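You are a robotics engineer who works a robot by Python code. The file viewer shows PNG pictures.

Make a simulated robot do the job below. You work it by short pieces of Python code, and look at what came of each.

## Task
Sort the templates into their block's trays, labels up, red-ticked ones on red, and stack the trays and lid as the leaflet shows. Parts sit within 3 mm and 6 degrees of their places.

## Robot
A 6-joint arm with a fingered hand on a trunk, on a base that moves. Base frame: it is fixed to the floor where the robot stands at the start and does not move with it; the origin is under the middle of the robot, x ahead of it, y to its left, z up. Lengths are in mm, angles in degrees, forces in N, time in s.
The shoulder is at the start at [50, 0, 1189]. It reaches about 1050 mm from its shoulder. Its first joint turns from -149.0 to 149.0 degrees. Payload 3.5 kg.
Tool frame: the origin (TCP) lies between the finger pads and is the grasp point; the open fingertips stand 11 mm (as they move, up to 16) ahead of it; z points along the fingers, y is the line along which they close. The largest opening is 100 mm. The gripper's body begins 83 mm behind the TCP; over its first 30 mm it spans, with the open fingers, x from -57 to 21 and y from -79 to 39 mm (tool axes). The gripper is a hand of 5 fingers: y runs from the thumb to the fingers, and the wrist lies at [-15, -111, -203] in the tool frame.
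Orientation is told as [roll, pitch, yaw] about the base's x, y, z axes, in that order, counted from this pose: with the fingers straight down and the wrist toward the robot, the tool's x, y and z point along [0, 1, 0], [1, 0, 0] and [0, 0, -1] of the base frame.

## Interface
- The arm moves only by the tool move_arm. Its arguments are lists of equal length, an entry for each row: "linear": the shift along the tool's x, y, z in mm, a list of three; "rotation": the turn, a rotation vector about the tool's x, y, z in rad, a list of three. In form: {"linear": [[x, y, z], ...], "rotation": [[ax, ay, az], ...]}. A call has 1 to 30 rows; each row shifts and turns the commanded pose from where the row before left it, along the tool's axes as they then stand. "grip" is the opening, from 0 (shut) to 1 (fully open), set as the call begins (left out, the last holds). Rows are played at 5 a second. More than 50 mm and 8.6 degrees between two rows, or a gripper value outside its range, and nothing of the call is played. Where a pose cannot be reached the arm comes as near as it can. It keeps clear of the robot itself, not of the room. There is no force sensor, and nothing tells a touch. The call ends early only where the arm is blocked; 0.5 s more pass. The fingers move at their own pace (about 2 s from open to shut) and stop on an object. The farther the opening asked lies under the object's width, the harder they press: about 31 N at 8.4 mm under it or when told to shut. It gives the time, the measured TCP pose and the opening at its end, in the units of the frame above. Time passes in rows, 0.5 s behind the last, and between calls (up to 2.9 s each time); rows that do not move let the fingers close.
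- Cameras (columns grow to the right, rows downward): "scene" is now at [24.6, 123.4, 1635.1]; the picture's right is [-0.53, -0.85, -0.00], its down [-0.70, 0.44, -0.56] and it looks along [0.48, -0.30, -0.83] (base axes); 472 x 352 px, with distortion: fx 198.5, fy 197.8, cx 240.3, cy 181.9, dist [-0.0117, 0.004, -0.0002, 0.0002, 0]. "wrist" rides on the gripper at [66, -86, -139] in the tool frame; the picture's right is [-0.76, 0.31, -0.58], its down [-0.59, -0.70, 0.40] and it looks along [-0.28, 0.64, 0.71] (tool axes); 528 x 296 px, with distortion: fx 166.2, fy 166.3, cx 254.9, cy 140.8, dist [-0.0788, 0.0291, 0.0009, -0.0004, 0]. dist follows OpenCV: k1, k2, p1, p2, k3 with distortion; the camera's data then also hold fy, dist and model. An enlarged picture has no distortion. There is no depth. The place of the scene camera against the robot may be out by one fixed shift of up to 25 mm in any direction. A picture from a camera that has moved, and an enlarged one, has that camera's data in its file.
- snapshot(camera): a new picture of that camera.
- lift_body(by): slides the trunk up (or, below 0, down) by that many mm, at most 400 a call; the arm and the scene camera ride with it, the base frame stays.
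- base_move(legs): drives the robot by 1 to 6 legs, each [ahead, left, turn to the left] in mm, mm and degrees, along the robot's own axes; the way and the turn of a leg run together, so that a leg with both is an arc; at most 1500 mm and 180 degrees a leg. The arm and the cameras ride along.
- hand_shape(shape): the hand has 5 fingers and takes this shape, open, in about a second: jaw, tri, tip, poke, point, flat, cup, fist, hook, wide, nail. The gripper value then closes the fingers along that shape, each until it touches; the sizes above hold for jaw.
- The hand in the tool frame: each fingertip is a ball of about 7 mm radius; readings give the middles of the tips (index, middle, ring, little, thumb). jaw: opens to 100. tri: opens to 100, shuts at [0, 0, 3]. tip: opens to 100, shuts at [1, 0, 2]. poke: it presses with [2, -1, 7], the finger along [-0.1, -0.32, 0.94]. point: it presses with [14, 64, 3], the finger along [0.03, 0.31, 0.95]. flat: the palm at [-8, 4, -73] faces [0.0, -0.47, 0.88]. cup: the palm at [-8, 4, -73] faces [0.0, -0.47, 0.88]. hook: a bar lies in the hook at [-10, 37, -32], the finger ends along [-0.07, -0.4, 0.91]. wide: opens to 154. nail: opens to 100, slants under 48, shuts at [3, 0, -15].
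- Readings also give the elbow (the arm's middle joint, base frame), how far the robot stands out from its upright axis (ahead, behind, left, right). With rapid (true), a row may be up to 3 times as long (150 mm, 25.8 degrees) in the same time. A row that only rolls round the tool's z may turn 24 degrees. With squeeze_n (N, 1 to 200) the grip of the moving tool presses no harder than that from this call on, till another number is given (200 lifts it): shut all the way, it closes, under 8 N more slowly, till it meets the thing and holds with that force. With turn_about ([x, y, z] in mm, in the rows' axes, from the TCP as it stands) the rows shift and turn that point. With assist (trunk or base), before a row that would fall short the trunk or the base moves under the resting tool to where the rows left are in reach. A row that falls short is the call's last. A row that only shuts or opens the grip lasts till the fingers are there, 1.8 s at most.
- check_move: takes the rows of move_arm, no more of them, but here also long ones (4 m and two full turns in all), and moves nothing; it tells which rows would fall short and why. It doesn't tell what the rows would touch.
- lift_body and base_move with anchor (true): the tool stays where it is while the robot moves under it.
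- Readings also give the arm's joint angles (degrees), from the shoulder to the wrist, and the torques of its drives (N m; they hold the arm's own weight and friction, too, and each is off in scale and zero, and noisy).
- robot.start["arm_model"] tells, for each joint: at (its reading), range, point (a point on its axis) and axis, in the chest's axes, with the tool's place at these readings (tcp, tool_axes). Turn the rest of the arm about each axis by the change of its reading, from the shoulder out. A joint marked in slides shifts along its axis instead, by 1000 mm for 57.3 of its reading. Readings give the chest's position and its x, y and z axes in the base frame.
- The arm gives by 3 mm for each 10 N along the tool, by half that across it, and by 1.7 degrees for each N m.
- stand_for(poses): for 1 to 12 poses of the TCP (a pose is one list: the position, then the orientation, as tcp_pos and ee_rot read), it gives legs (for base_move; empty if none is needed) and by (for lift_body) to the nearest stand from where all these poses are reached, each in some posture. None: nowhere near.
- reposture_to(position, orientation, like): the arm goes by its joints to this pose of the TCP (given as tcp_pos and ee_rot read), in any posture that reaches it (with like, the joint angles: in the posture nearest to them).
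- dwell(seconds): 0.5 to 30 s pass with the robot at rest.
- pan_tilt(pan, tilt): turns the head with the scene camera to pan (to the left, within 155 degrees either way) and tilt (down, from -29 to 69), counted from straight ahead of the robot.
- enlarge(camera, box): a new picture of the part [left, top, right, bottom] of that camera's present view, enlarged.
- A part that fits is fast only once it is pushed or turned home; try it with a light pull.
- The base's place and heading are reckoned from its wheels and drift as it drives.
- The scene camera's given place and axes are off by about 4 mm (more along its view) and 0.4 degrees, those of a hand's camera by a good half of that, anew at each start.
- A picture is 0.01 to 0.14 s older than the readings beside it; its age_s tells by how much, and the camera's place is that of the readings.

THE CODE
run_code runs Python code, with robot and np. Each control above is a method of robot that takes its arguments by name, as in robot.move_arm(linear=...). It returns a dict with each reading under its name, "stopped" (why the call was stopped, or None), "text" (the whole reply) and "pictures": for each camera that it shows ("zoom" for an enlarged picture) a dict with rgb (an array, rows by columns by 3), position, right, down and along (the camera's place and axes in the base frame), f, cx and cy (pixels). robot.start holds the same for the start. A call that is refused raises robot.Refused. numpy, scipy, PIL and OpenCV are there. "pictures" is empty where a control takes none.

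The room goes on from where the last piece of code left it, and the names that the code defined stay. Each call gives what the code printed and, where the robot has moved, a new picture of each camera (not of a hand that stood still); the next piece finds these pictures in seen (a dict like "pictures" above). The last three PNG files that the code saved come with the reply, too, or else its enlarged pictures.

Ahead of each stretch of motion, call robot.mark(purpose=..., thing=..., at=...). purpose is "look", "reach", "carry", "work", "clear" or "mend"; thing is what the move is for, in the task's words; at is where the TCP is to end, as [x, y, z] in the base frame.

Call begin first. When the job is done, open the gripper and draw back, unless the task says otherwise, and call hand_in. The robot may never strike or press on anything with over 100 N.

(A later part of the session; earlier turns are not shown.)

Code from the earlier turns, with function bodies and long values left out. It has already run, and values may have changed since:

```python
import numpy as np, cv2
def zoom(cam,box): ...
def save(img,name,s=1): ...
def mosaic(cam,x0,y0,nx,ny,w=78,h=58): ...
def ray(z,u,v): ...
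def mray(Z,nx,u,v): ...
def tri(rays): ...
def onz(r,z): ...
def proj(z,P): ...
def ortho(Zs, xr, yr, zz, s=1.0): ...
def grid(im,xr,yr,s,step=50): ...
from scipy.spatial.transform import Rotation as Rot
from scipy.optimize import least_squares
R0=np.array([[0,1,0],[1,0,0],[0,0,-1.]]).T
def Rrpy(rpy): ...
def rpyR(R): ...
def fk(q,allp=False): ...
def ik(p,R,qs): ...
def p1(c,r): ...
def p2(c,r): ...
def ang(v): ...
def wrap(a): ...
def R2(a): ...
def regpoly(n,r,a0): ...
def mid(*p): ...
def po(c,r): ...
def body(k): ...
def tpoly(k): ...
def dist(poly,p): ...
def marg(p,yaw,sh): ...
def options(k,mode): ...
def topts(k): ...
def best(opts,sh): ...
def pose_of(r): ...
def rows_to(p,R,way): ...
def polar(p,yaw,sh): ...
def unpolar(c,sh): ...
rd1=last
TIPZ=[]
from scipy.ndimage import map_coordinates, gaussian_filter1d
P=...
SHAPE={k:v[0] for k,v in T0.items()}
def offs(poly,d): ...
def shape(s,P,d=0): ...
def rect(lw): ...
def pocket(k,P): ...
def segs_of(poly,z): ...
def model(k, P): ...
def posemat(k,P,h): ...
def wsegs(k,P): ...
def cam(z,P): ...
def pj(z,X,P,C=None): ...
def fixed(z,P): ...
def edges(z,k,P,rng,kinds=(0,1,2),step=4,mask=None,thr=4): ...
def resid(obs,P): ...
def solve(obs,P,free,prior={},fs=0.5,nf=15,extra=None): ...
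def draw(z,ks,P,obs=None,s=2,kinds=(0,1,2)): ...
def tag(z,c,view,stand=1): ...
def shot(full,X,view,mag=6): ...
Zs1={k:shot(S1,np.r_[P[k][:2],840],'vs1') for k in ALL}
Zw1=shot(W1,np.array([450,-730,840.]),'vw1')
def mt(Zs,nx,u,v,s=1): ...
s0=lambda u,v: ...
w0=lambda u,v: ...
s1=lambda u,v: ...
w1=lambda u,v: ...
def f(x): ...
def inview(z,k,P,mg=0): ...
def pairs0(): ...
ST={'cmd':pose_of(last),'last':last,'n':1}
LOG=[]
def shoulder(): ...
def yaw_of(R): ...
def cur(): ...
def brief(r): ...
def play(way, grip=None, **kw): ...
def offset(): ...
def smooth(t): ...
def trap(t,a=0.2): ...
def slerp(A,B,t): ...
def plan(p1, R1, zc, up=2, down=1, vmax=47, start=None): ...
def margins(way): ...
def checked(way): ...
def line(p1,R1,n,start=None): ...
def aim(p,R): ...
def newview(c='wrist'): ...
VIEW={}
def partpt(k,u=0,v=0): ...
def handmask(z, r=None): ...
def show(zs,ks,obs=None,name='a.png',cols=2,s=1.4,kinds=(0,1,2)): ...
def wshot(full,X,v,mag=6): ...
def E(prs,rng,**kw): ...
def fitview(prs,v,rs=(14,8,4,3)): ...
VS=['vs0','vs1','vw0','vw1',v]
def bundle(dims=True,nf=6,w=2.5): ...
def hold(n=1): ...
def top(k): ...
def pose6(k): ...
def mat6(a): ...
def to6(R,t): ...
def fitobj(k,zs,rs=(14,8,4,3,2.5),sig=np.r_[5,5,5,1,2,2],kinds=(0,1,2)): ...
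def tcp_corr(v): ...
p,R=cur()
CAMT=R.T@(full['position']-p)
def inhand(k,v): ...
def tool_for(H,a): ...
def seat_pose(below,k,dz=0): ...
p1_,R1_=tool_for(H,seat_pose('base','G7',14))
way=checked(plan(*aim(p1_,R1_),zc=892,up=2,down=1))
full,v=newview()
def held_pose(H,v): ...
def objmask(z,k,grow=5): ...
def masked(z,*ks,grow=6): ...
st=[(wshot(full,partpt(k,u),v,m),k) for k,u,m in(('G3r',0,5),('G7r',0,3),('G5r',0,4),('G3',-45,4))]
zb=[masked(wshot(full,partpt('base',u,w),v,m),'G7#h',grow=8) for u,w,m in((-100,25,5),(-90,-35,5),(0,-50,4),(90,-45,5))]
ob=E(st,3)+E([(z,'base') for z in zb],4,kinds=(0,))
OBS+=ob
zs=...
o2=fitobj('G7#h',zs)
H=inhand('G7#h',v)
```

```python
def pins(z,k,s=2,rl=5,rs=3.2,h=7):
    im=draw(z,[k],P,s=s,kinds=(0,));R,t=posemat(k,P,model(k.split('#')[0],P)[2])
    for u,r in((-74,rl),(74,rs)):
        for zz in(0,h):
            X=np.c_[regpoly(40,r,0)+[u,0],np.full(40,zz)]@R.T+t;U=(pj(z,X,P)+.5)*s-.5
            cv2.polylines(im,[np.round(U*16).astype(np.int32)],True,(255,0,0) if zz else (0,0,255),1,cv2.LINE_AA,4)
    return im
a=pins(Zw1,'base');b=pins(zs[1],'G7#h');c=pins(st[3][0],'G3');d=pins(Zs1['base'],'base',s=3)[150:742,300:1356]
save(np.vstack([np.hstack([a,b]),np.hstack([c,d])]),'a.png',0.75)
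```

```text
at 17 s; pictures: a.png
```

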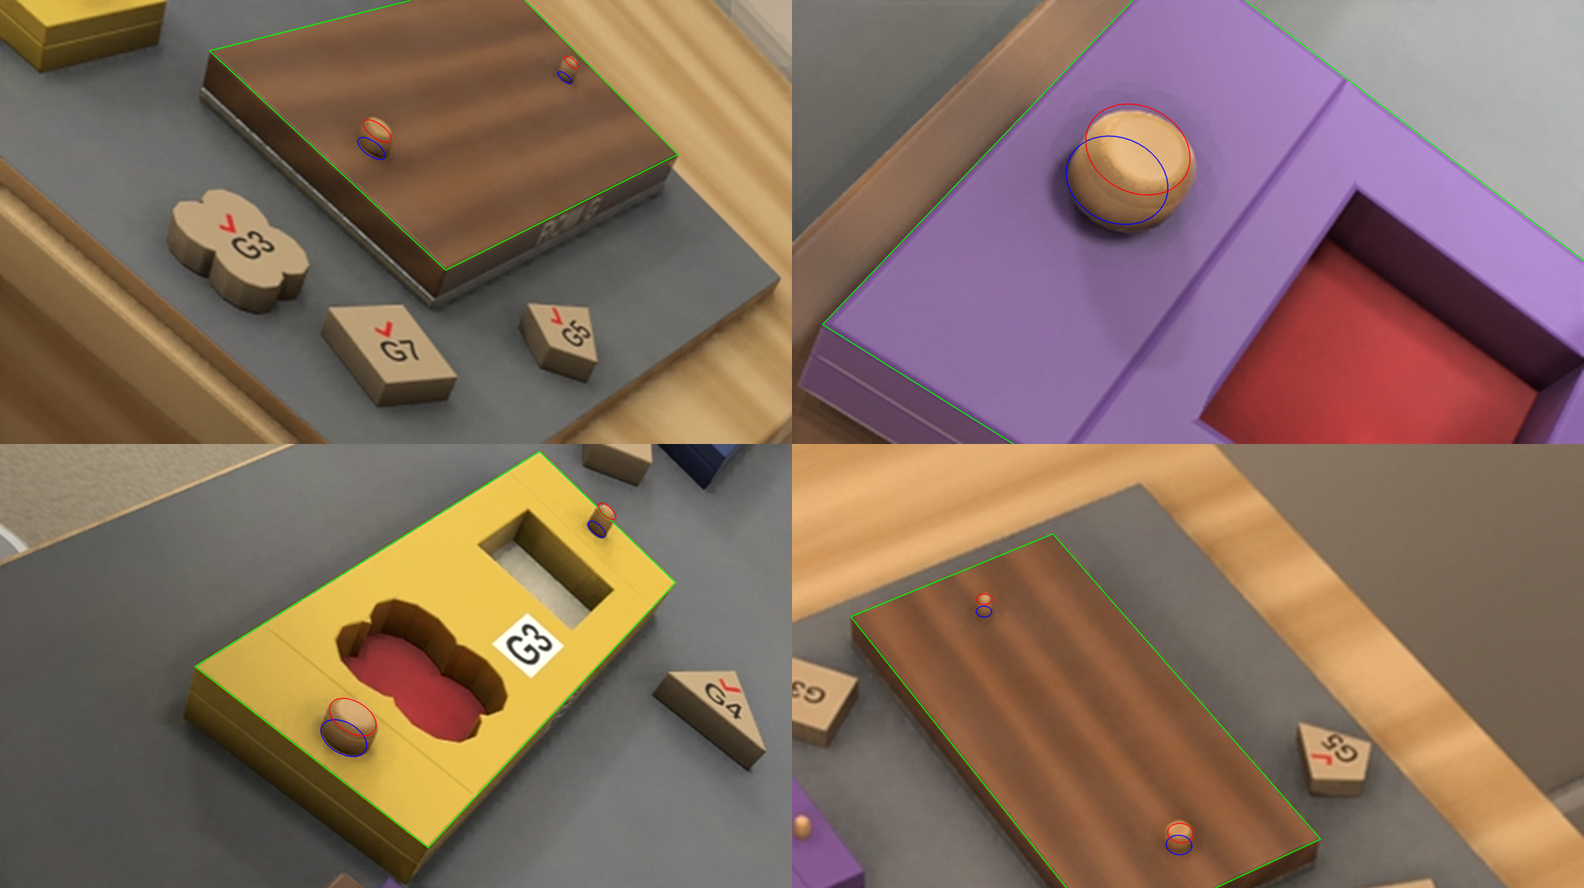

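```python
def moved_cmd(a_now,a_want,start=None):
    # the commanded tool pose that takes the held part from a_now to a_want
    Ra,ta=mat6(a_now);Rb,tb=mat6(np.array(a_want,float));c,C=start or ST['cmd'];p,R=tcp_corr(ST['v']);Q=Rb@Ra.T
    return c+(tb+Q@(p-ta)-p),Q@C
ST['v']=v
want=seat_pose('base','G7',8.5)
play(line(*moved_cmd(P['G7#h'],want),2))
full,v=newview();ST['v']=v
st=[(wshot(full,partpt(k,u),v,m),k) for k,u,m in(('G3r',0,5),('G7r',0,3),('G5r',0,4),('G3',-45,4))]
ob=fitview(st,v,rs=(8,4,3));OBS+=ob;VS.append(v)
P['G7#h']=held_pose(H,v)
zs=[wshot(full,partpt('G7#h',-50),v,3),wshot(full,partpt('G7#h',-65),v,6),wshot(full,partpt('G7#h',-25),v,6),wshot(full,partpt('G7#h',70,-20),v,6)]
o2=fitobj('G7#h',zs,rs=(6,4,3));H=inhand('G7#h',v);print('want',want.round(2))
```

```text
t 17.6 tcp [536.6, -706.8, 872.4] [-0.9, 0.2, 88.2] open 51.8 tips [[9.5, 33.3, 4.1], [-9.9, 33.2, 4.1], [-0.1, -34.4, 2.6]] q [35.9, 81.3, 0.0, 15.3, 30.8, -101.6, -123.5] 
vw5 [-0.91 -1.29  0.2   0.02 -0.02  0.01] [  0.08   0.98 450.  ]
G7#h [ 533.89 -709.4    -1.55  874.22    0.28   -0.02] [  0.23   0.91 553.  ]
in hand [ 1.76 -1.43 -1.59] [-89.77   0.9   -0.46]
want [ 534.01 -709.65   -1.61  872.53    0.      0.  ]
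at 18 s; pictures: scene, wrist, 136_zoom.png, 137_zoom.png, 138_zoom.png
```

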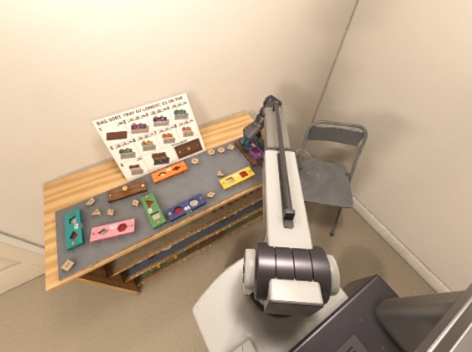

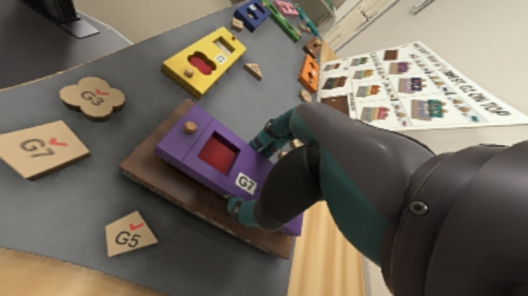

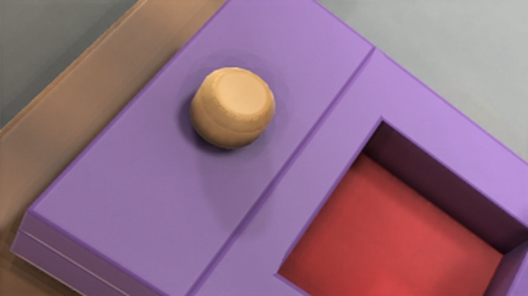

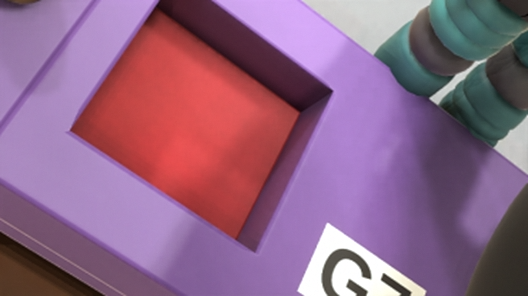

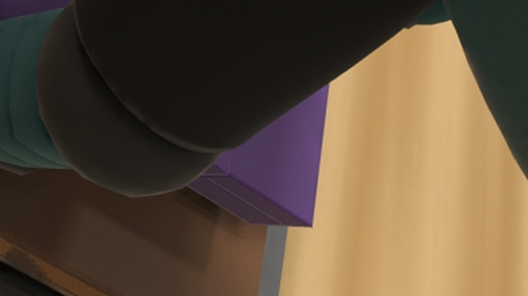

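```python
want=seat_pose('base','G7',-0.8)
play(line(*moved_cmd(P['G7#h'],want),3))
full,v=newview();ST['v']=v
st=[(wshot(full,partpt(k,u),v,m),k) for k,u,m in(('G3r',0,5),('G7r',0,3),('G5r',0,4),('G3',-45,4))]
ob=fitview(st,v,rs=(8,4,3));OBS+=ob;VS.append(v)
P['G7#h']=held_pose(H,v)
zs=[wshot(full,partpt('G7#h',-50),v,3),wshot(full,partpt('G7#h',-65),v,6),wshot(full,partpt('G7#h',-25),v,6),wshot(full,partpt('G7#h',70,-20),v,6)]
o2=fitobj('G7#h',zs,rs=(6,4,3));H=inhand('G7#h',v);print('seat',seat_pose('base','G7').round(2),ST['last']['joint torques'])
show(zs,['G7#h'],o2)
```

```text
t 18.5 tcp [535.9, -708.1, 861.5] [-0.7, 0.6, 88.3] open 53.0 tips [[9.5, 33.3, 4.1], [-10.1, 32.9, 3.8], [0.5, -34.5, 3.6]] q [35.7, 80.6, 0.0, 15.3, 30.4, -100.8, -123.8] 
vw6 [ 0.19 -0.13 -0.23  0.25 -0.16 -0.05] [  0.09   0.98 456.  ]
G7#h [ 534.52 -708.82   -1.8   864.51    0.47   -0.4 ] [  0.19   0.78 557.  ]
in hand [ 1.96 -1.2  -2.71] [-90.06   0.47  -0.83]
seat [ 534.01 -709.65   -1.61  864.03    0.      0.  ] [-1.04, 16.28, -1.34, -5.85, 0.28, -0.65, -0.12]
at 18 s; pictures: scene, wrist, a.png
```

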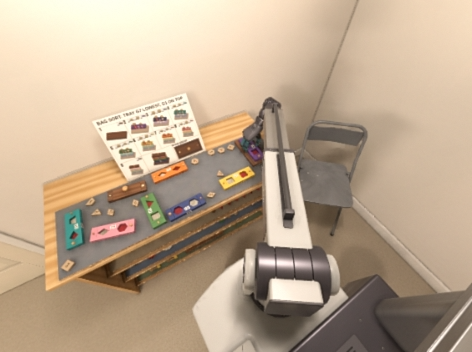

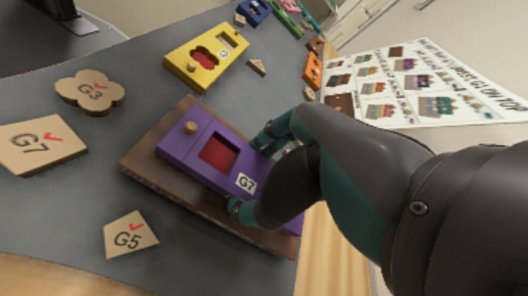

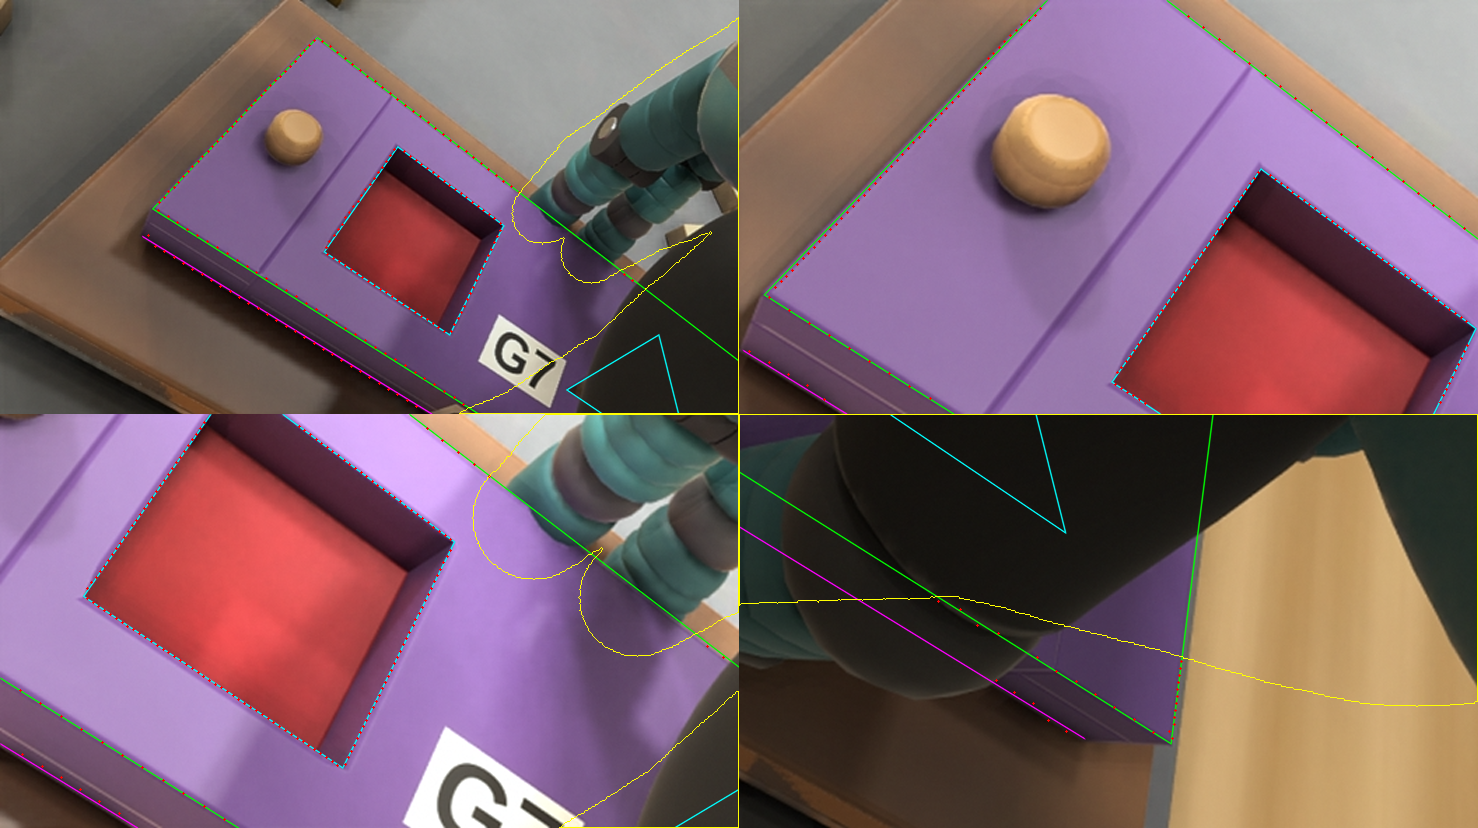

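```python
print([z['position'] for z in zs+[s[0] for s in st]],full['position'])
P['G7#s']=np.r_[P['G7#h'][:3],seat_pose('base','G7')[3],0,0]
robot.mark(purpose='clear',thing='tray G7',at=(cur()[0]+[0,0,35]).round(1).tolist())
c,C=ST['cmd']
play(hold(1)+line(c+[0,0,32],C,2),grip=0.68)
k='G7r';tgt=np.r_[P[k][:2],P['z0'][0]+9.5+3.6];Rg=Rrpy([0,0,P[k][2]])
robot.mark(purpose='reach',thing='red-ticked template G7',at=tgt.round(1).tolist())
way=checked(plan(tgt+[0,0,24],Rg,zc=895,up=0,down=0));print(np.array([np.r_[w[0],yaw_of(w[1])] for w in way]).round())
play(way,grip=0.46)
full,v=newview();ST['v']=v
p,R=cur()
zs=[wshot(full,partpt('G7r'),v,5),wshot(full,partpt('G3r'),v,4),wshot(full,p+R@np.array(ST['last']['fingertips'][0]),v,6),wshot(full,partpt('G7#s',-50),v,3)]
show(zs,['G7r','G3r','G7#s','base','G5r','G3'])
```

```text
[array([ 465.3, -790.9, 1001.7]), array([ 465.3, -790.9, 1001.7]), array([ 465.3, -790.9, 1001.7]), array([ 465.3, -790.9, 1001.7]), array([ 465.3, -790.9, 1001.7]), array([ 465.3, -790.9, 1001.7]), array([ 465.3, -790.9, 1001.7]), array([ 465.3, -790.9, 1001.7])] [ 465.3 -790.9 1001.7]
t 20.6 tcp [536.4, -708.8, 894.0] [-0.7, 0.7, 88.3] open 68.8 tips [[9.1, 41.1, 3.5], [-9.2, 41.5, 3.7], [0.0, -41.5, 3.2]] q [35.8, 83.0, 0.0, 15.1, 30.5, -102.9, -122.6] 
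rows 15 reach 499..735 j5 101.7 rel 122 | every row is in reach
[[ 533. -709.  894.   86.]
 [ 528. -706.  895.   78.]
 [ 523. -705.  895.   70.]
 [ 517. -705.  895.   62.]
 [ 511. -707.  895.   54.]
 [ 503. -710.  895.   46.]
 [ 495. -715.  895.   38.]
 [ 486. -721.  895.   30.]
 [ 475. -727.  895.   22.]
 [ 462. -734.  895.   14.]
 [ 448. -742.  895.    6.]
 [ 432. -750.  895.   -2.]
 [ 413. -757.  895.  -10.]
 [ 396. -763.  881.  -17.]
 [ 389. -765.  867.  -20.]]
t 24.0 tcp [390.6, -762.8, 866.3] [0.2, -0.3, -19.9] open 46.6 tips [[9.4, 30.0, 5.0], [-8.5, 29.5, 3.5], [0.5, -31.5, 2.5]] q [46.7, 76.0, 0.0, 1.1, 23.1, -44.3, -38.7]
at 24 s; pictures: scene, wrist, a.png
```

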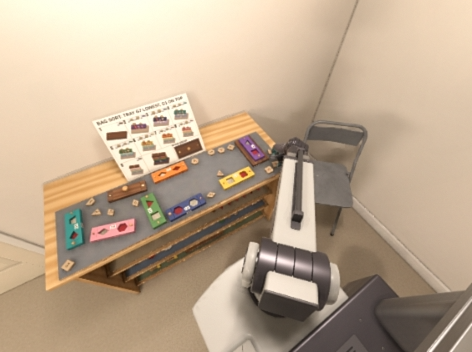

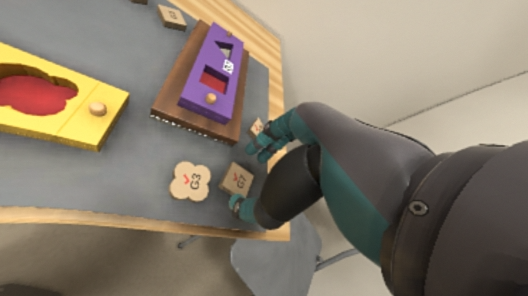

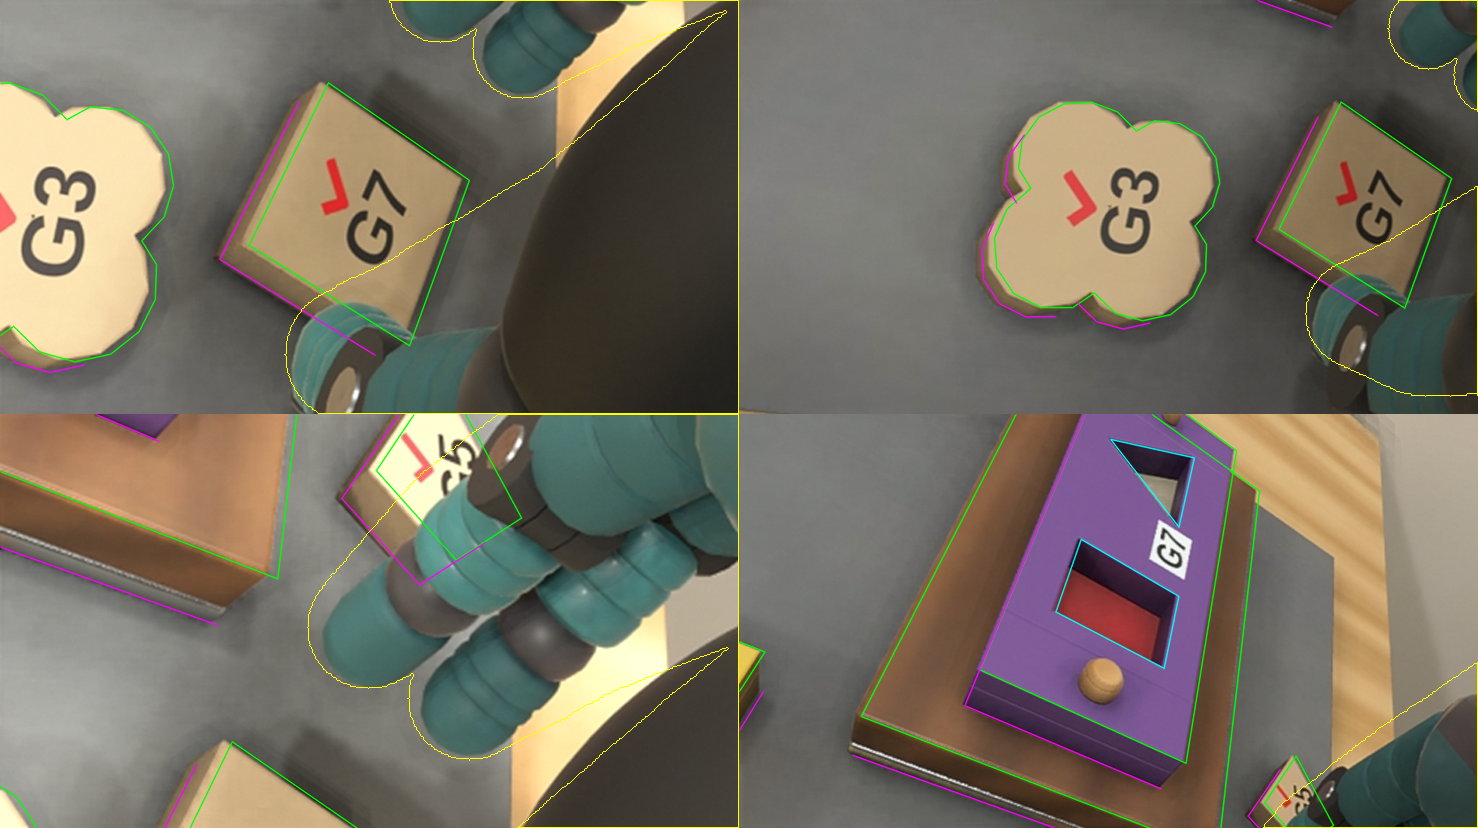

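```python
def tipobs(z,r,i):
    p,R=pose_of(r);X=p+R@np.array(r['fingertips'][i]);Q=dict(P);Q[z['view']]=np.zeros(6);C=cam(z,Q);u=pj(z,X,Q,C);w=np.linalg.norm(X-C[0]);rp=7*z['f']/w
    ub=pj(z,X+R@[0,3,-12],Q,C);a0=ang(u-ub);fl=z['rgb'].astype(np.float32);pts=[]
    for a in a0+np.linspace(-75,75,31):
        d=R2(a)@[1,0];ts=np.arange(rp-9,rp+9,0.5);G=u+ts[:,None]*d
        pr=np.stack([map_coordinates(fl[...,c],[G[:,1],G[:,0]],order=1,mode='nearest') for c in range(3)],-1)
        g=np.linalg.norm(gaussian_filter1d(pr,1.4,axis=0,order=1),axis=1);pts.append(G[g.argmax()])
    pts=np.array(pts)
    s=least_squares(lambda x:np.linalg.norm(pts-x[:2],axis=1)-x[2],np.r_[u,rp],loss='soft_l1',f_scale=0.5)
    s2=least_squares(lambda x:np.linalg.norm(pts-x[:2],axis=1)-rp,u,loss='soft_l1',f_scale=0.5)
    print('tip',i,'off px',(s.x[:2]-u).round(1),'r mm',round(s.x[2]/rp*7,2),'fixed r off mm',((s2.x-u)*w/z['f']).round(2),np.median(np.abs(s.fun)).round(2))
    return z,X,s.x[:2]
tag(TIPZ[0],'w','vw1')
TO=[tipobs(TIPZ[0],rd1,0),tipobs(TIPZ[0],rd1,1),tipobs(zs[2],ST['last'],0),tipobs(zs[2],ST['last'],1)]
st=[(zs[0],'G7r'),(zs[1],'G3r'),(zs[3],'G7#s'),(wshot(full,partpt('G3',-50),v,3),'G3'),(wshot(full,partpt('G3w'),v,6),'G3w')]
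ob=fitview(st,v,rs=(10,6,4,3));OBS+=ob;VS.append(v);bundle()
print(P['G7#s'].round(2),P['base'].round(2),P['G7r'].round(2))
TO=[tipobs(TIPZ[0],rd1,0),tipobs(TIPZ[0],rd1,1),tipobs(zs[2],ST['last'],0),tipobs(zs[2],ST['last'],1)]
```

```text
tip 0 off px [-1.6 -3.9] r mm 6.86 fixed r off mm [-0.23 -0.94] 0.25
tip 1 off px [-3.8 -3.1] r mm 6.83 fixed r off mm [-0.69 -0.84] 0.12
tip 0 off px [1.6 7.6] r mm 6.68 fixed r off mm [0.62 1.22] 0.21
tip 1 off px [-0.6  4.5] r mm 6.96 fixed r off mm [-0.08  0.86] 0.18
vw7 [-0.3  -1.01  0.42  0.02 -0.06  0.  ] [  0.32   0.9  520.  ]
(np.float64(0.12528235839139032), np.float64(0.9746697370015756), 8251)
z0 [829.92]; T [15.83]; t [10.81]; Tb [18.36]; LW [169.39  57.82]; cl [0.92]; st [-6.29 -7.54  8.73]; sr [ 0.09  0.31 -0.1 ]; wt [ 0.69 -0.9   0.97]; wr [ 0.   -0.08  0.  ]; odo [-3.6  -0.93  0.32]; vw2 [ 0.24  0.5  -0.32  0.05 -0.    0.01]; vw3 [-0.13 -0.22  0.22  0.01 -0.   -0.05]; vw4 [-0.03  0.49  0.   -0.04  0.    0.03]; vw5 [-0.64 -0.86  0.16 -0.04  0.04  0.02]; vw6 [ 0.63  0.47 -0.14  0.11 -0.05 -0.03]; vw7 [-0.06 -0.42  0.38 -0.03 -0.02 -0.01]; 
[ 534.63 -708.5    -1.63  864.45    0.11   -0.05] [ 534.14 -709.28   -1.6 ] [ 389.42 -764.6   -19.8 ]
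tip 0 off px [-1.1 -4.2] r mm 6.82 fixed r off mm [-0.08 -1.06] 0.22
tip 1 off px [-3.1 -3.6] r mm 6.82 fixed r off mm [-0.52 -0.94] 0.14
tip 0 off px [2.6 6.8] r mm 6.72 fixed r off mm [0.77 1.09] 0.2
tip 1 off px [0.1 4. ] r mm 6.94 fixed r off mm [0.08 0.75] 0.18
at 24 s; pictures: 160_zoom.png, 161_zoom.png
```

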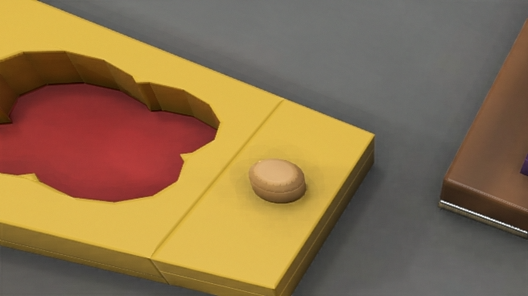

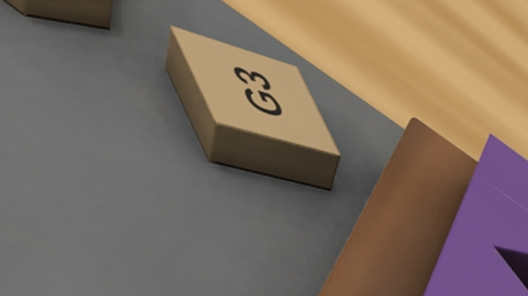

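```python
def true_cmd(p1,R1):
    p,R=tcp_corr(ST['v']);c,C=ST['cmd'];return c+(np.array(p1)-p),R1@R.T@C
k='G7r';Rg=Rrpy([0,0,P[k][2]]);tgt=np.r_[P[k][:2],P['z0'][0]+9.5+3.6]+Rg@[0,1.2,0]
play(line(*true_cmd(tgt,Rg),3),grip=0.41);print(tgt)
play(hold(1),grip=0,squeeze_n=8)
full,v=newview();ST['v']=v
st=[(wshot(full,partpt('G3r'),v,4),'G3r'),(wshot(full,partpt('G7#s',-50),v,3),'G7#s'),(wshot(full,partpt('G3',-50),v,3),'G3')]
ob=fitview(st,v,rs=(8,4,3));OBS+=ob;VS.append(v)
P['G7r#h']=pose6('G7r');zs=[wshot(full,partpt('G7r'),v,6),wshot(full,partpt('G7r'),v,4)]
o2=fitobj('G7r#h',zs[:1],rs=(12,6,4,3));H=inhand('G7r#h',v);print(tcp_corr(v)[0])
show(zs,['G7r#h'],o2)
```

```text
t 25.2 tcp [388.1, -764.5, 841.7] [-0.1, 0.4, -20.0] open 41.4 tips [[10.2, 27.4, 3.7], [-9.4, 26.6, 4.0], [0.1, -27.6, 2.7]] q [46.7, 73.7, 0.0, 1.6, 23.1, -42.4, -39.6] 
[ 390.55254016 -765.00983097  843.01569765]
t 26.3 tcp [388.3, -764.4, 841.8] [-0.1, 0.4, -19.9] open 28.2 tips [[9.2, 19.0, 3.3], [-9.0, 20.1, 4.2], [-0.1, -23.5, 4.1]] q [46.6, 73.7, 0.0, 1.6, 23.1, -42.4, -39.6] 
vw8 [-0.27  0.04  0.17  0.05  0.1   0.07] [  0.1    0.97 328.  ]
G7r#h [ 387.64 -764.32  -18.35  840.37   -2.31    0.33] [ 0.13  0.98 82.  ]
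in hand [-0.23 -0.18  1.42] [ 1.5  -2.2  -0.99]
[ 387.89595413 -764.16057128  841.78926404]
at 26 s; pictures: scene, wrist, a.png
```

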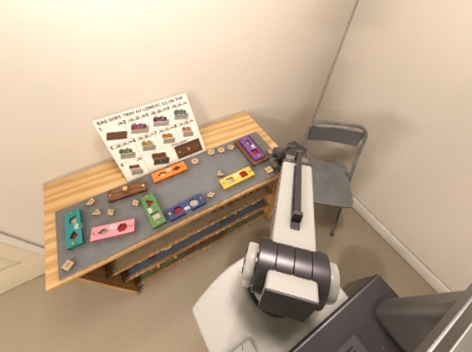

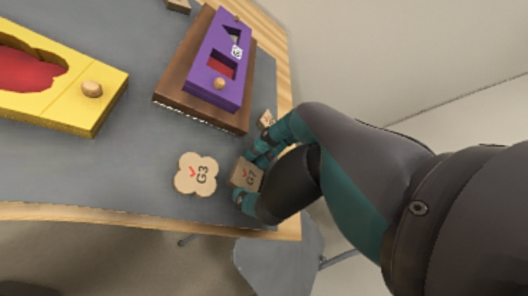

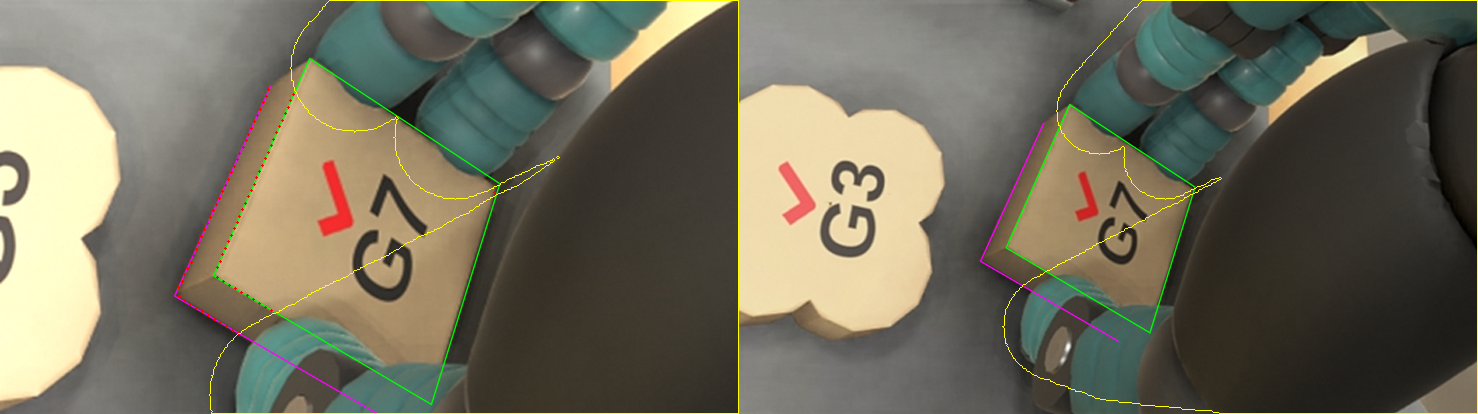

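```python
def chestT(r): 
    T=np.eye(4);T[:3,:3]=np.array(r['chest axes']).T;T[:3,3]=r['chest position'];return T
Tc=chestT(ST['last'])
def ikw(p,R,q): 
    Ti=np.linalg.inv(Tc);return ik(Ti[:3,:3]@p+Ti[:3,3],Ti[:3,:3]@R,q)[0]
def errs(n=30):
    prev=None
    for (c,C),r in LOG[-n:]:
        vs=[v for v in VIEW if VIEW[v]['time_s']==r['time_s'] and v[1]=='w'];p,R=tcp_corr(vs[0]) if vs else pose_of(r)
        qc=ikw(c,C,r['joint angles']);qt=ikw(p,R,r['joint angles']);ix=[0,1,3,4,5,6]
        print(r['time_s'],'V' if vs else ' ',(p-c).round(1),np.degrees(Rot.from_matrix(R@C.T).as_rotvec()).round(2),'dq',(qt-qc)[ix].round(2),'move',None if prev is None else (qc-prev)[ix].round(1));prev=qc
errs()
for (c,C),r in LOG: print(r['chest position'],r['chest axes'][2],r['joint torques'])
def handmask(z,r=None,fingers=True):
    r=r or ST['last'];p,R=pose_of(r);tp=np.array(r['fingertips']);m=np.zeros(z['rgb'].shape[:2],np.uint8);Q=dict(P);Q[z['view']]=np.zeros(6);C=cam(z,Q)
    t=tp[4];j1=t+[0,-7-(58+t[1])*0.08,-18];j2=np.array([0,0.5*t[1]-28,-50]);j3=np.array([0,-31,-88.])
    caps=[(t,8.5,j1,11),(j1,11,j2,12.5),(j2,13,j3,16),(j3,17,np.array([-5,-30,-125.]),30),(np.array([-10,15,-95.]),32,np.array([-10,-20,-130.]),35)]
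    for i in(0,1,2,3) if fingers else ():
        a=tp[i];b=np.array([a[0],a[1]+5,a[2]-22]);c=np.array([a[0]*0.9,0.5*a[1]+22,-55]);d=np.array([a[0]*.9,22,-95.])
        caps+=[(a,7.8,b,9),(b,9,c,11),(c,11,d,13)]
    for a,ra,b,rb in caps:
        for t in np.linspace(0,1,12):
            X=p+R@(a+(b-a)*t);w=(X-C[0])@C[1][:,2]
            if w<25: continue
            u=pj(z,X,Q,C)
            if np.abs(u).max()<8000: cv2.circle(m,(int(u[0]),int(u[1])),int((ra+(rb-ra)*t)*z['f']/w*1.04+3),1,-1)
    return m>0
tt=[]
for vv in('vw2','vw3','vw7','vw8'):
    z=dict(VIEW[vv]['pictures']['wrist']);z.pop('dist');tag(z,'w',vv);z['mask']=handmask(z,VIEW[vv]);tt.append(z)
show(tt,[],s=1.4)
```

```text
9.4 V [ 1.3  1.6 -0.3] [-0.04  0.1  -0.09] dq [-0.26  0.01  0.06 -0.4  -0.02  0.55] move None
10.6   [ 0.9  0.2 -0.3] [-0.2   0.11 -0.22] dq [-0.19  0.02  0.04 -0.66  0.05  0.72] move [ 0.5 -4.2  0.4  1.8  4.  -2.4]
12.5 V [ 0.6  0.1 -0.1] [-0.28  0.21 -0.27] dq [-0.21  0.07  0.04 -0.91 -0.04  0.93] move [ 0. -0. -0.  0.  0. -0.]
16.9 V [ 0.6  2.  -0.5] [-0.11 -0.08  0.15] dq [-0.18 -0.03 -0.05 -0.05  0.17 -0.05] move [ 19.8   7.3  12.6  16.3 -63.5 -99.9]
17.6 V [0.8 1.9 0.7] [ 0.16 -0.03  0.03] dq [-0.12  0.03 -0.02  0.18 -0.05  0.11] move [ 0.  -0.3  0.1 -0.2  0.9 -0.4]
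18.5 V [1.5 2.6 0.8] [0.2  0.07 0.14] dq [-0.21  0.04  0.03  0.16 -0.16  0.15] move [-0.1 -0.8  0.1 -0.3  0.9 -0.4]
20.6   [1.2 1.2 1.2] [-0.01  0.13  0.17] dq [-0.17  0.1   0.04 -0.06 -0.17  0.11] move [ 0.   2.4 -0.3  0.3 -2.1  1.3]
24.0 V [ 1.3  1.7 -0.2] [ 0.06 -0.37 -0.09] dq [-0.14 -0.14 -0.05  0.36  0.37 -0.  ] move [ 11.   -6.7 -13.8  -7.6  58.   83.8]
25.2   [-1.1  2.2 -1.6] [ 0.1   0.04 -0.29] dq [-0.12 -0.23 -0.1  -0.17  0.27  0.44] move [ 0.  -2.5  0.5  0.6  2.1 -1.4]
26.3 V [-1.3  2.5 -1.5] [ 0.15  0.14 -0.12] dq [-0.11 -0.19 -0.1  -0.16  0.07  0.31] move [-0. -0. -0.  0.  0. -0.]
[-103.8, -387.7, 1188.2] [-0.0007, 0.0004, 1.0] [-0.5, 14.9, -0.94, -4.44, 0.18, 0.64, -0.22]
[-103.8, -387.7, 1188.2] [-0.0007, 0.0003, 1.0] [-1.0, 14.64, -1.08, -8.01, 0.08, 0.58, -0.13]
[-103.7, -387.7, 1188.2] [-0.0007, 0.0003, 1.0] [-0.14, 15.58, -0.24, -6.09, 0.07, 0.65, -0.16]
[-103.4, -387.4, 1187.6] [-0.0005, -0.0003, 1.0] [-0.29, 20.6, -0.83, -3.57, 0.67, -0.64, -0.17]
[-103.4, -387.4, 1187.6] [-0.0005, -0.0003, 1.0] [-0.49, 19.56, -0.93, -3.27, 0.6, -0.41, -0.28]
[-103.7, -387.4, 1187.7] [-0.0007, -0.0003, 1.0] [-1.04, 16.28, -1.34, -5.85, 0.28, -0.65, -0.12]
[-103.5, -387.4, 1187.6] [-0.0006, -0.0002, 1.0] [-0.44, 19.48, -1.04, -2.21, 0.52, -0.65, -0.15]
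[-104.5, -387.0, 1189.3] [-0.0011, -0.0002, 1.0] [-0.72, 14.88, -1.48, -6.12, 0.29, 0.45, -0.19]
[-104.5, -387.0, 1189.3] [-0.0011, -0.0002, 1.0] [-0.58, 14.54, -1.0, -6.92, 0.19, 0.47, -0.21]
[-104.5, -387.0, 1189.3] [-0.0011, -0.0001, 1.0] [-0.77, 14.16, -1.14, -7.08, 0.35, 0.57, -0.21]
Traceback (most recent call last):
  File "code33", line 30, in <module>
    z=dict(VIEW[vv]['pictures']['wrist']);z.pop('dist');tag(z,'w',vv);z['mask']=handmask(z,VIEW[vv]);tt.append(z)
           ~~~~~~~~~~~~~~~~~~~~^^^^^^^^^
KeyError: 'wrist'
at 26 s; pictures: none, as the robot has not moved
```

```python
def tanmask(z):
    a=cv2.GaussianBlur(z['rgb'],(0,0),1).astype(float)+1;R_,G_,B_=a[...,0],a[...,1],a[...,2]
    return (R_/B_>1.25)&(R_/G_>1.06)&(R_/G_<1.48)&(G_/B_>1.12)&(R_>50)
def gate(ob,P,inside=4):
    z,k,I,UV=ob
    if not len(I): return ob
    if 'tan' not in z: z['tan']=tanmask(z)
    S,K=wsegs(k,P);U=pj(z,S[I],P);e=U[:,1]-U[:,0];e/=np.linalg.norm(e,axis=1)[:,None];n=np.stack([e[:,1],-e[:,0]],1)
    cen=pj(z,S[K==0].reshape(-1,3).mean(0),P);sg=np.sign(np.median(((cen-UV)*n).sum(1)));h,w=z['tan'].shape
    ok=np.ones(len(I),bool)
    for d in(inside,inside+3):
        q=np.round(UV+sg*n*d).astype(int);ok&=z['tan'][np.clip(q[:,1],0,h-1),np.clip(q[:,0],0,w-1)]
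    return z,k,I[ok],UV[ok]
def fittpl(k,zs,rs=(12,7,4,3,2.5),sig=np.r_[5,5,5,1.5,4,4],quiet=False):
    m=P[k].copy()
    for rng in rs:
        obs=[gate(edges(z,k,P,rng,kinds=(0,) if rng>5 else (0,1),step=3,mask=z.get('tmask')),P) for z in zs]
        r=solve(obs,P,[k if rng<6 else (k,[0,1,2])],prior={k:(m,sig[:len(m)])},fs=max(0.4,rng/6))
    if not quiet: print(k,P[k].round(2),np.round(r,2))
    return obs
z=wshot(full,partpt('G7r#h'),v,6);z['tmask']=handmask(z,fingers=False)
o2=fittpl('G7r#h',[z]);H=inhand('G7r#h',v)
tt=[z,wshot(full,cur()[0],v,2)]
z3=dict(TIPZ[1]);z3['mask']=handmask(z3,rd1);z4=dict([o[0] for o in OBS if o[0]['view']=='vw2'][1]);z4['mask']=handmask(z4,VIEW['vw2'])
show(tt+[z3,z4],['G7r#h'],o2)
```

```text
G7r#h [ 388.   -764.93  -18.41  839.04   -2.14    0.5 ] [  0.12   0.92 218.  ]
in hand [-0.69  0.38  2.74] [ 1.43 -2.1  -0.77]
Traceback (most recent call last):
  File "code34", line 24, in <module>
    z3=dict(TIPZ[1]);z3['mask']=handmask(z3,rd1);z4=dict([o[0] for o in OBS if o[0]['view']=='vw2'][1]);z4['mask']=handmask(z4,VIEW['vw2'])
                                ~~~~~~~~^^^^^^^^
  File "code33", line 15, in handmask
    r=r or ST['last'];p,R=pose_of(r);tp=np.array(r['fingertips']);m=np.zeros(z['rgb'].shape[:2],np.uint8);Q=dict(P);Q[z['view']]=np.zeros(6);C=cam(z,Q)
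                                                                                                                      ~^^^^^^^^
KeyError: 'view'
at 26 s; pictures: 171_zoom.png, 172_zoom.png
```

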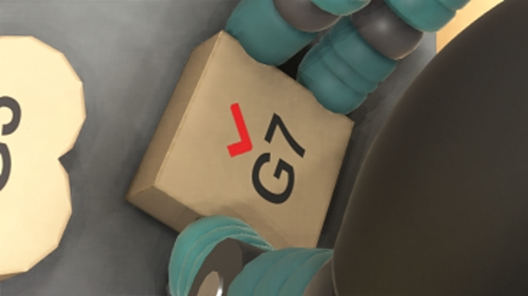

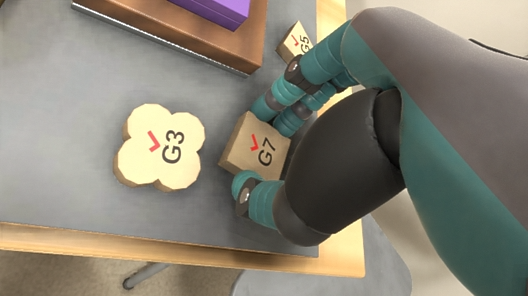

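```python
tag(z3,'w','vw1');z3['mask']=handmask(z3,rd1);z4=dict([o[0] for o in OBS if o[0]['view']=='vw2'][1]);z4['mask']=handmask(z4,VIEW['vw2'])
show(tt+[z3,z4],['G7r#h'],o2)
for o in OBS:
    if o[1] in SHAPE and o[0]['cam']=='w' and o[0]['view'] in('vw2','vw3','vw4','vw7','vw8') and o[1]!='G3r':
        k=o[1];P[k+'#t']=pose6(k);fittpl(k+'#t',[o[0]],rs=(4,3,2.5),quiet=True);print(o[0]['view'],k,(P[k+'#t']-pose6(k)).round(2))
print(P['sq'],P['t'])
```

```text
vw2 G4r [-0.03  0.01 -0.02 -0.02 -0.32 -0.26]
vw2 G1r [ 0.09  0.01  0.   -0.12 -0.05  0.12]
vw3 G4r [ 0.04 -0.02 -0.03 -0.27 -0.71 -0.19]
vw3 G1r [-0.09 -0.02  0.05  0.09  0.    0.14]
vw4 G7r [-0.13  0.03 -0.05 -0.35  0.14  0.33]
vw4 G5r [-0.01 -0.01 -0.01 -0.14  0.35  0.2 ]
vw7 G7r [ 0.63 -0.57  0.07 -1.6  -1.78 -0.38]
vw7 G3w [ 0.17  0.04  0.04 -0.11  0.03  0.09]
[16.00393838] [10.81368399]
at 26 s; pictures: a.png
```

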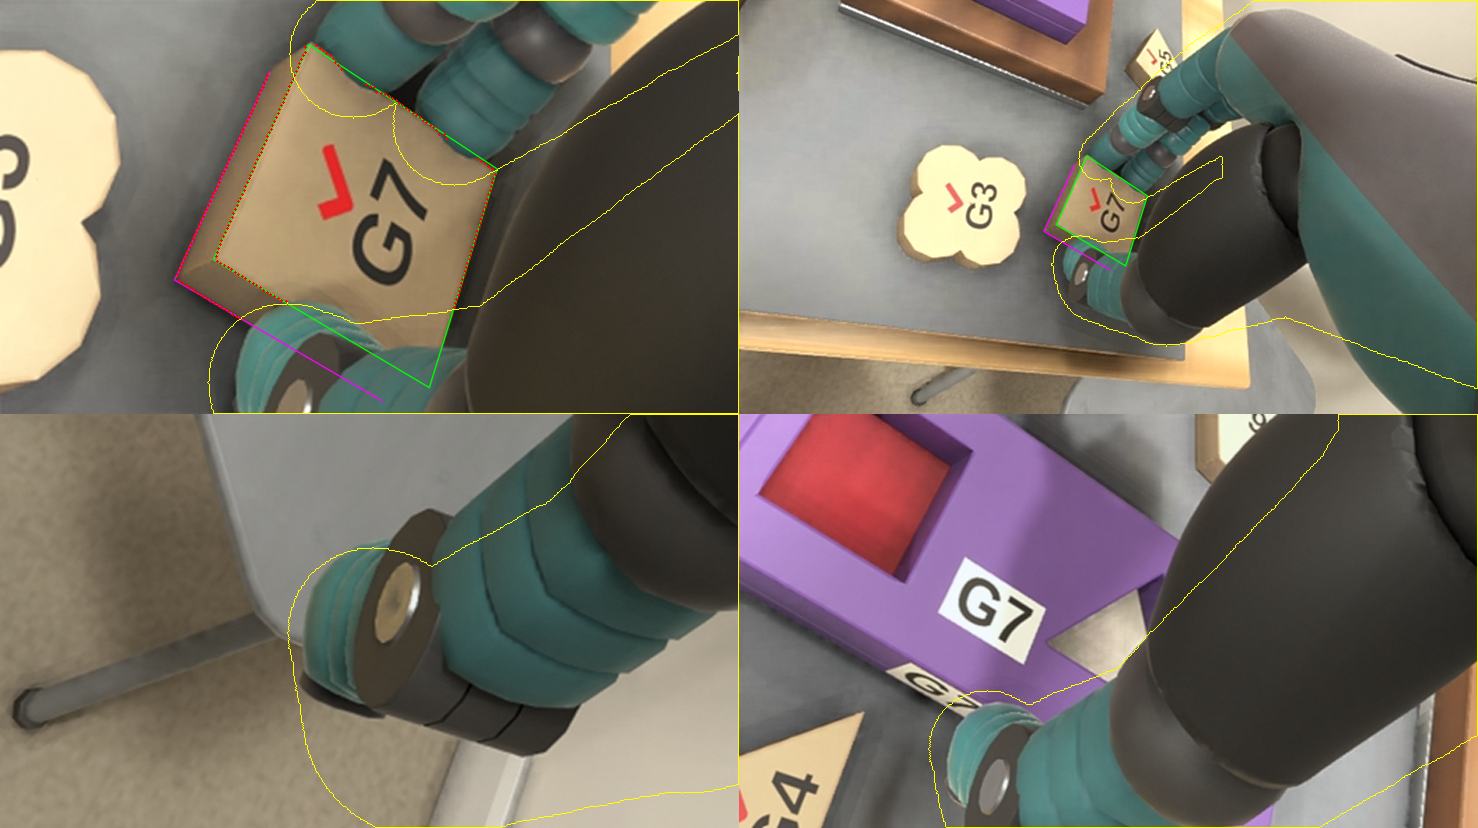

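```python
def handmask(z,r=None,fingers=True):
    r=r or ST['last'];p,R=pose_of(r);tp=np.array(r['fingertips']);m=np.zeros(z['rgb'].shape[:2],np.uint8);Q=dict(P);Q[z['view']]=np.zeros(6);C=cam(z,Q)
    t=tp[4];j1=t+[0,-4-(58+t[1])*0.17,-18];j2=np.array([0,0.5*t[1]-25,-50]);j3=np.array([0,-22,-85.])
    caps=[(t,9,j1,11),(j1,11,j2,12.5),(j2,14,j3,20),(j3,20,np.array([-5,-30,-125.]),30),(np.array([-10,15,-95.]),32,np.array([-10,-20,-130.]),35)]
    for i in(0,1,2,3) if fingers else ():
        a=tp[i];b=np.array([a[0],a[1]+5,a[2]-22]);c=np.array([a[0]*0.9,0.5*a[1]+22,-55]);d=np.array([a[0]*.9,22,-95.])
        caps+=[(a,7.8,b,9),(b,9,c,11),(c,11,d,13)]
    for a,ra,b,rb in caps:
        for t in np.linspace(0,1,12):
            X=p+R@(a+(b-a)*t);w=(X-C[0])@C[1][:,2]
            if w<25: continue
            u=pj(z,X,Q,C)
            if np.abs(u).max()<8000: cv2.circle(m,(int(u[0]),int(u[1])),int((ra+(rb-ra)*t)*z['f']/w*1.04+3),1,-1)
    return m>0
def silh(ob,P,keep=5):
    z,k,I,UV=ob
    if not len(I): return ob
    S,K=wsegs(k,P);c=cam(z,P)[0];e=S[I,1]-S[I,0];nn=np.stack([e[:,1],-e[:,0],0*e[:,0]],1);v=c-S[I,0]
    near=(K[I]==0)&((nn*v).sum(1)/np.linalg.norm(nn,axis=1)/np.linalg.norm(v,axis=1)>0.06)
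    ok=~near|(np.arange(len(I))%keep==0);return z,k,I[ok],UV[ok]
def fittpl(k,zs,rs=(12,7,4,3,2.5),sig=np.r_[5,5,5,1.5,4,4],quiet=False,flat=False):
    m=P[k].copy()
    for rng in rs:
        obs=[gate(edges(z,k,P,rng,kinds=(0,) if rng>5 else (0,1),step=3,mask=z.get('tmask')),P) for z in zs]
        if rng<5: obs=[silh(o,P) for o in obs]
        r=solve(obs,P,[k if rng<6 and not flat else (k,[0,1,2])],prior={k:(m,sig[:len(m)])},fs=max(0.4,rng/6))
    if not quiet: print(k,'flat' if flat else 'free',P[k].round(2),np.round(r,2))
    return obs
z['tmask']=handmask(z,fingers=False)
P['G7r#h']=np.r_[P['G7r#h'][:3],top('G7r'),0,0];fittpl('G7r#h',[z],rs=(6,4,3),flat=True);H=inhand('G7r#h',v)
P['G7r#f']=P['G7r#h'].copy();fittpl('G7r#f',[z],rs=(4,3));Hf=inhand('G7r#f',v)
def pocket_pose(k,turn=0,dz=0):
    # pose of template k with its underside dz over the tray's top
    b=pose6(k[:2]+'#s');u=np.array([-P['pu'][0] if k[2]=='r' else P['pu'][0],0])+P.get('o'+SHAPE[k],np.zeros(2))
    return np.r_[b[:2]+R2(b[2])@u,b[2]+turn,b[3]+dz+P['t'][0],0,0]
def plan(p1,R1,zc,up=2,down=1,vmax=47,start=None):
    p0,R0_=start or ST['cmd'];sh=shoulder();y0,y1=yaw_of(R0_),yaw_of(R1)
    L0=Rrpy([0,0,y0]).T@R0_;L1=Rrpy([0,0,y1]).T@R1
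    c0,c1=polar(p0,y0,sh),polar(p1,y1,sh);zc=max(zc,p0[2],p1[2])
    for N in range(up+down+2,90):
        way=[];nu=max(up+1.5,(zc-p0[2])/22);nd=max(down+2.5,(zc-p1[2])/16)
        for i in range(1,N+1):
            h=float(trap((i-up)/(N-up-down),min(0.3,1.8/(N-up-down))));p,y=unpolar(c0+(c1-c0)*h,sh)
            p[2]=zc-(zc-p0[2])*(1-smooth(i/nu))-(zc-p1[2])*(1-smooth((N-i)/nd))
            way.append((p,Rrpy([0,0,y])@slerp(L0,L1,h)))
        way[-1]=(np.array(p1,float),R1)
        l,ro=rows_to(p0,R0_,way)
        if N>=nu+nd-1 and np.linalg.norm(l,axis=1).max()<vmax and np.degrees(np.linalg.norm(ro,axis=1)).max()<8.5: return way
OFF=np.array([0.8,1.8,0.0])
want=pocket_pose('G7r',-90,4);p1_,R1_=tool_for(H,want)
robot.mark(purpose='carry',thing='red-ticked template G7',at=(p1_-[0,0,6]).round(1).tolist())
way=checked(plan(p1_-OFF,R1_,zc=p1_[2]+22,up=2,down=1));print(np.array([np.r_[w[0],yaw_of(w[1])] for w in way]).round())
play(way);print(p1_)
full,v=newview();ST['v']=v
P['G7r#h']=held_pose(H,v)
zs=[wshot(full,partpt('G7r#h'),v,6),wshot(full,partpt('G7#s',37),v,5),wshot(full,partpt('G7#s',-10),v,2),wshot(full,partpt('G7#s',70),v,4)]
show(zs,['G7r#h','G7#s','base'])
```

```text
G7r#h flat [ 387.17 -764.27  -18.5   840.73    0.      0.  ] [  0.26   0.69 143.  ]
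in hand [-0.35 -0.64  1.07] [ 1.33  0.09 -0.51]
G7r#f free [ 387.49 -764.86  -18.14  839.74    0.8    -1.05] [  0.14   0.93 142.  ]
in hand [-0.79 -0.12  2.06] [ 1.69  1.19 -1.23]
rows 14 reach 499..591 j5 71.1 rel 71 | every row is in reach
[[ 389. -767.  855.  -20.]
 [ 389. -767.  879.  -20.]
 [ 395. -768.  899.  -22.]
 [ 411. -773.  902.  -28.]
 [ 429. -775.  902.  -36.]
 [ 444. -776.  902.  -44.]
 [ 457. -773.  902.  -52.]
 [ 469. -768.  902.  -60.]
 [ 478. -759.  902.  -68.]
 [ 486. -747.  902.  -76.]
 [ 492. -731.  901.  -84.]
 [ 496. -716.  894.  -91.]
 [ 497. -710.  885.  -93.]
 [ 497. -710.  880.  -93.]]
t 29.5 tcp [498.9, -707.8, 880.6] [-0.1, 0.4, -92.8] open 26.3 tips [[9.2, 19.0, 3.3], [-8.1, 19.9, 3.0], [-0.5, -23.4, 3.1]] q [21.3, 79.8, 0.0, 6.4, -36.8, -71.0, 81.1] 
[ 498.08300336 -708.1086421   880.31992829]
at 30 s; pictures: scene, wrist, a.png
```

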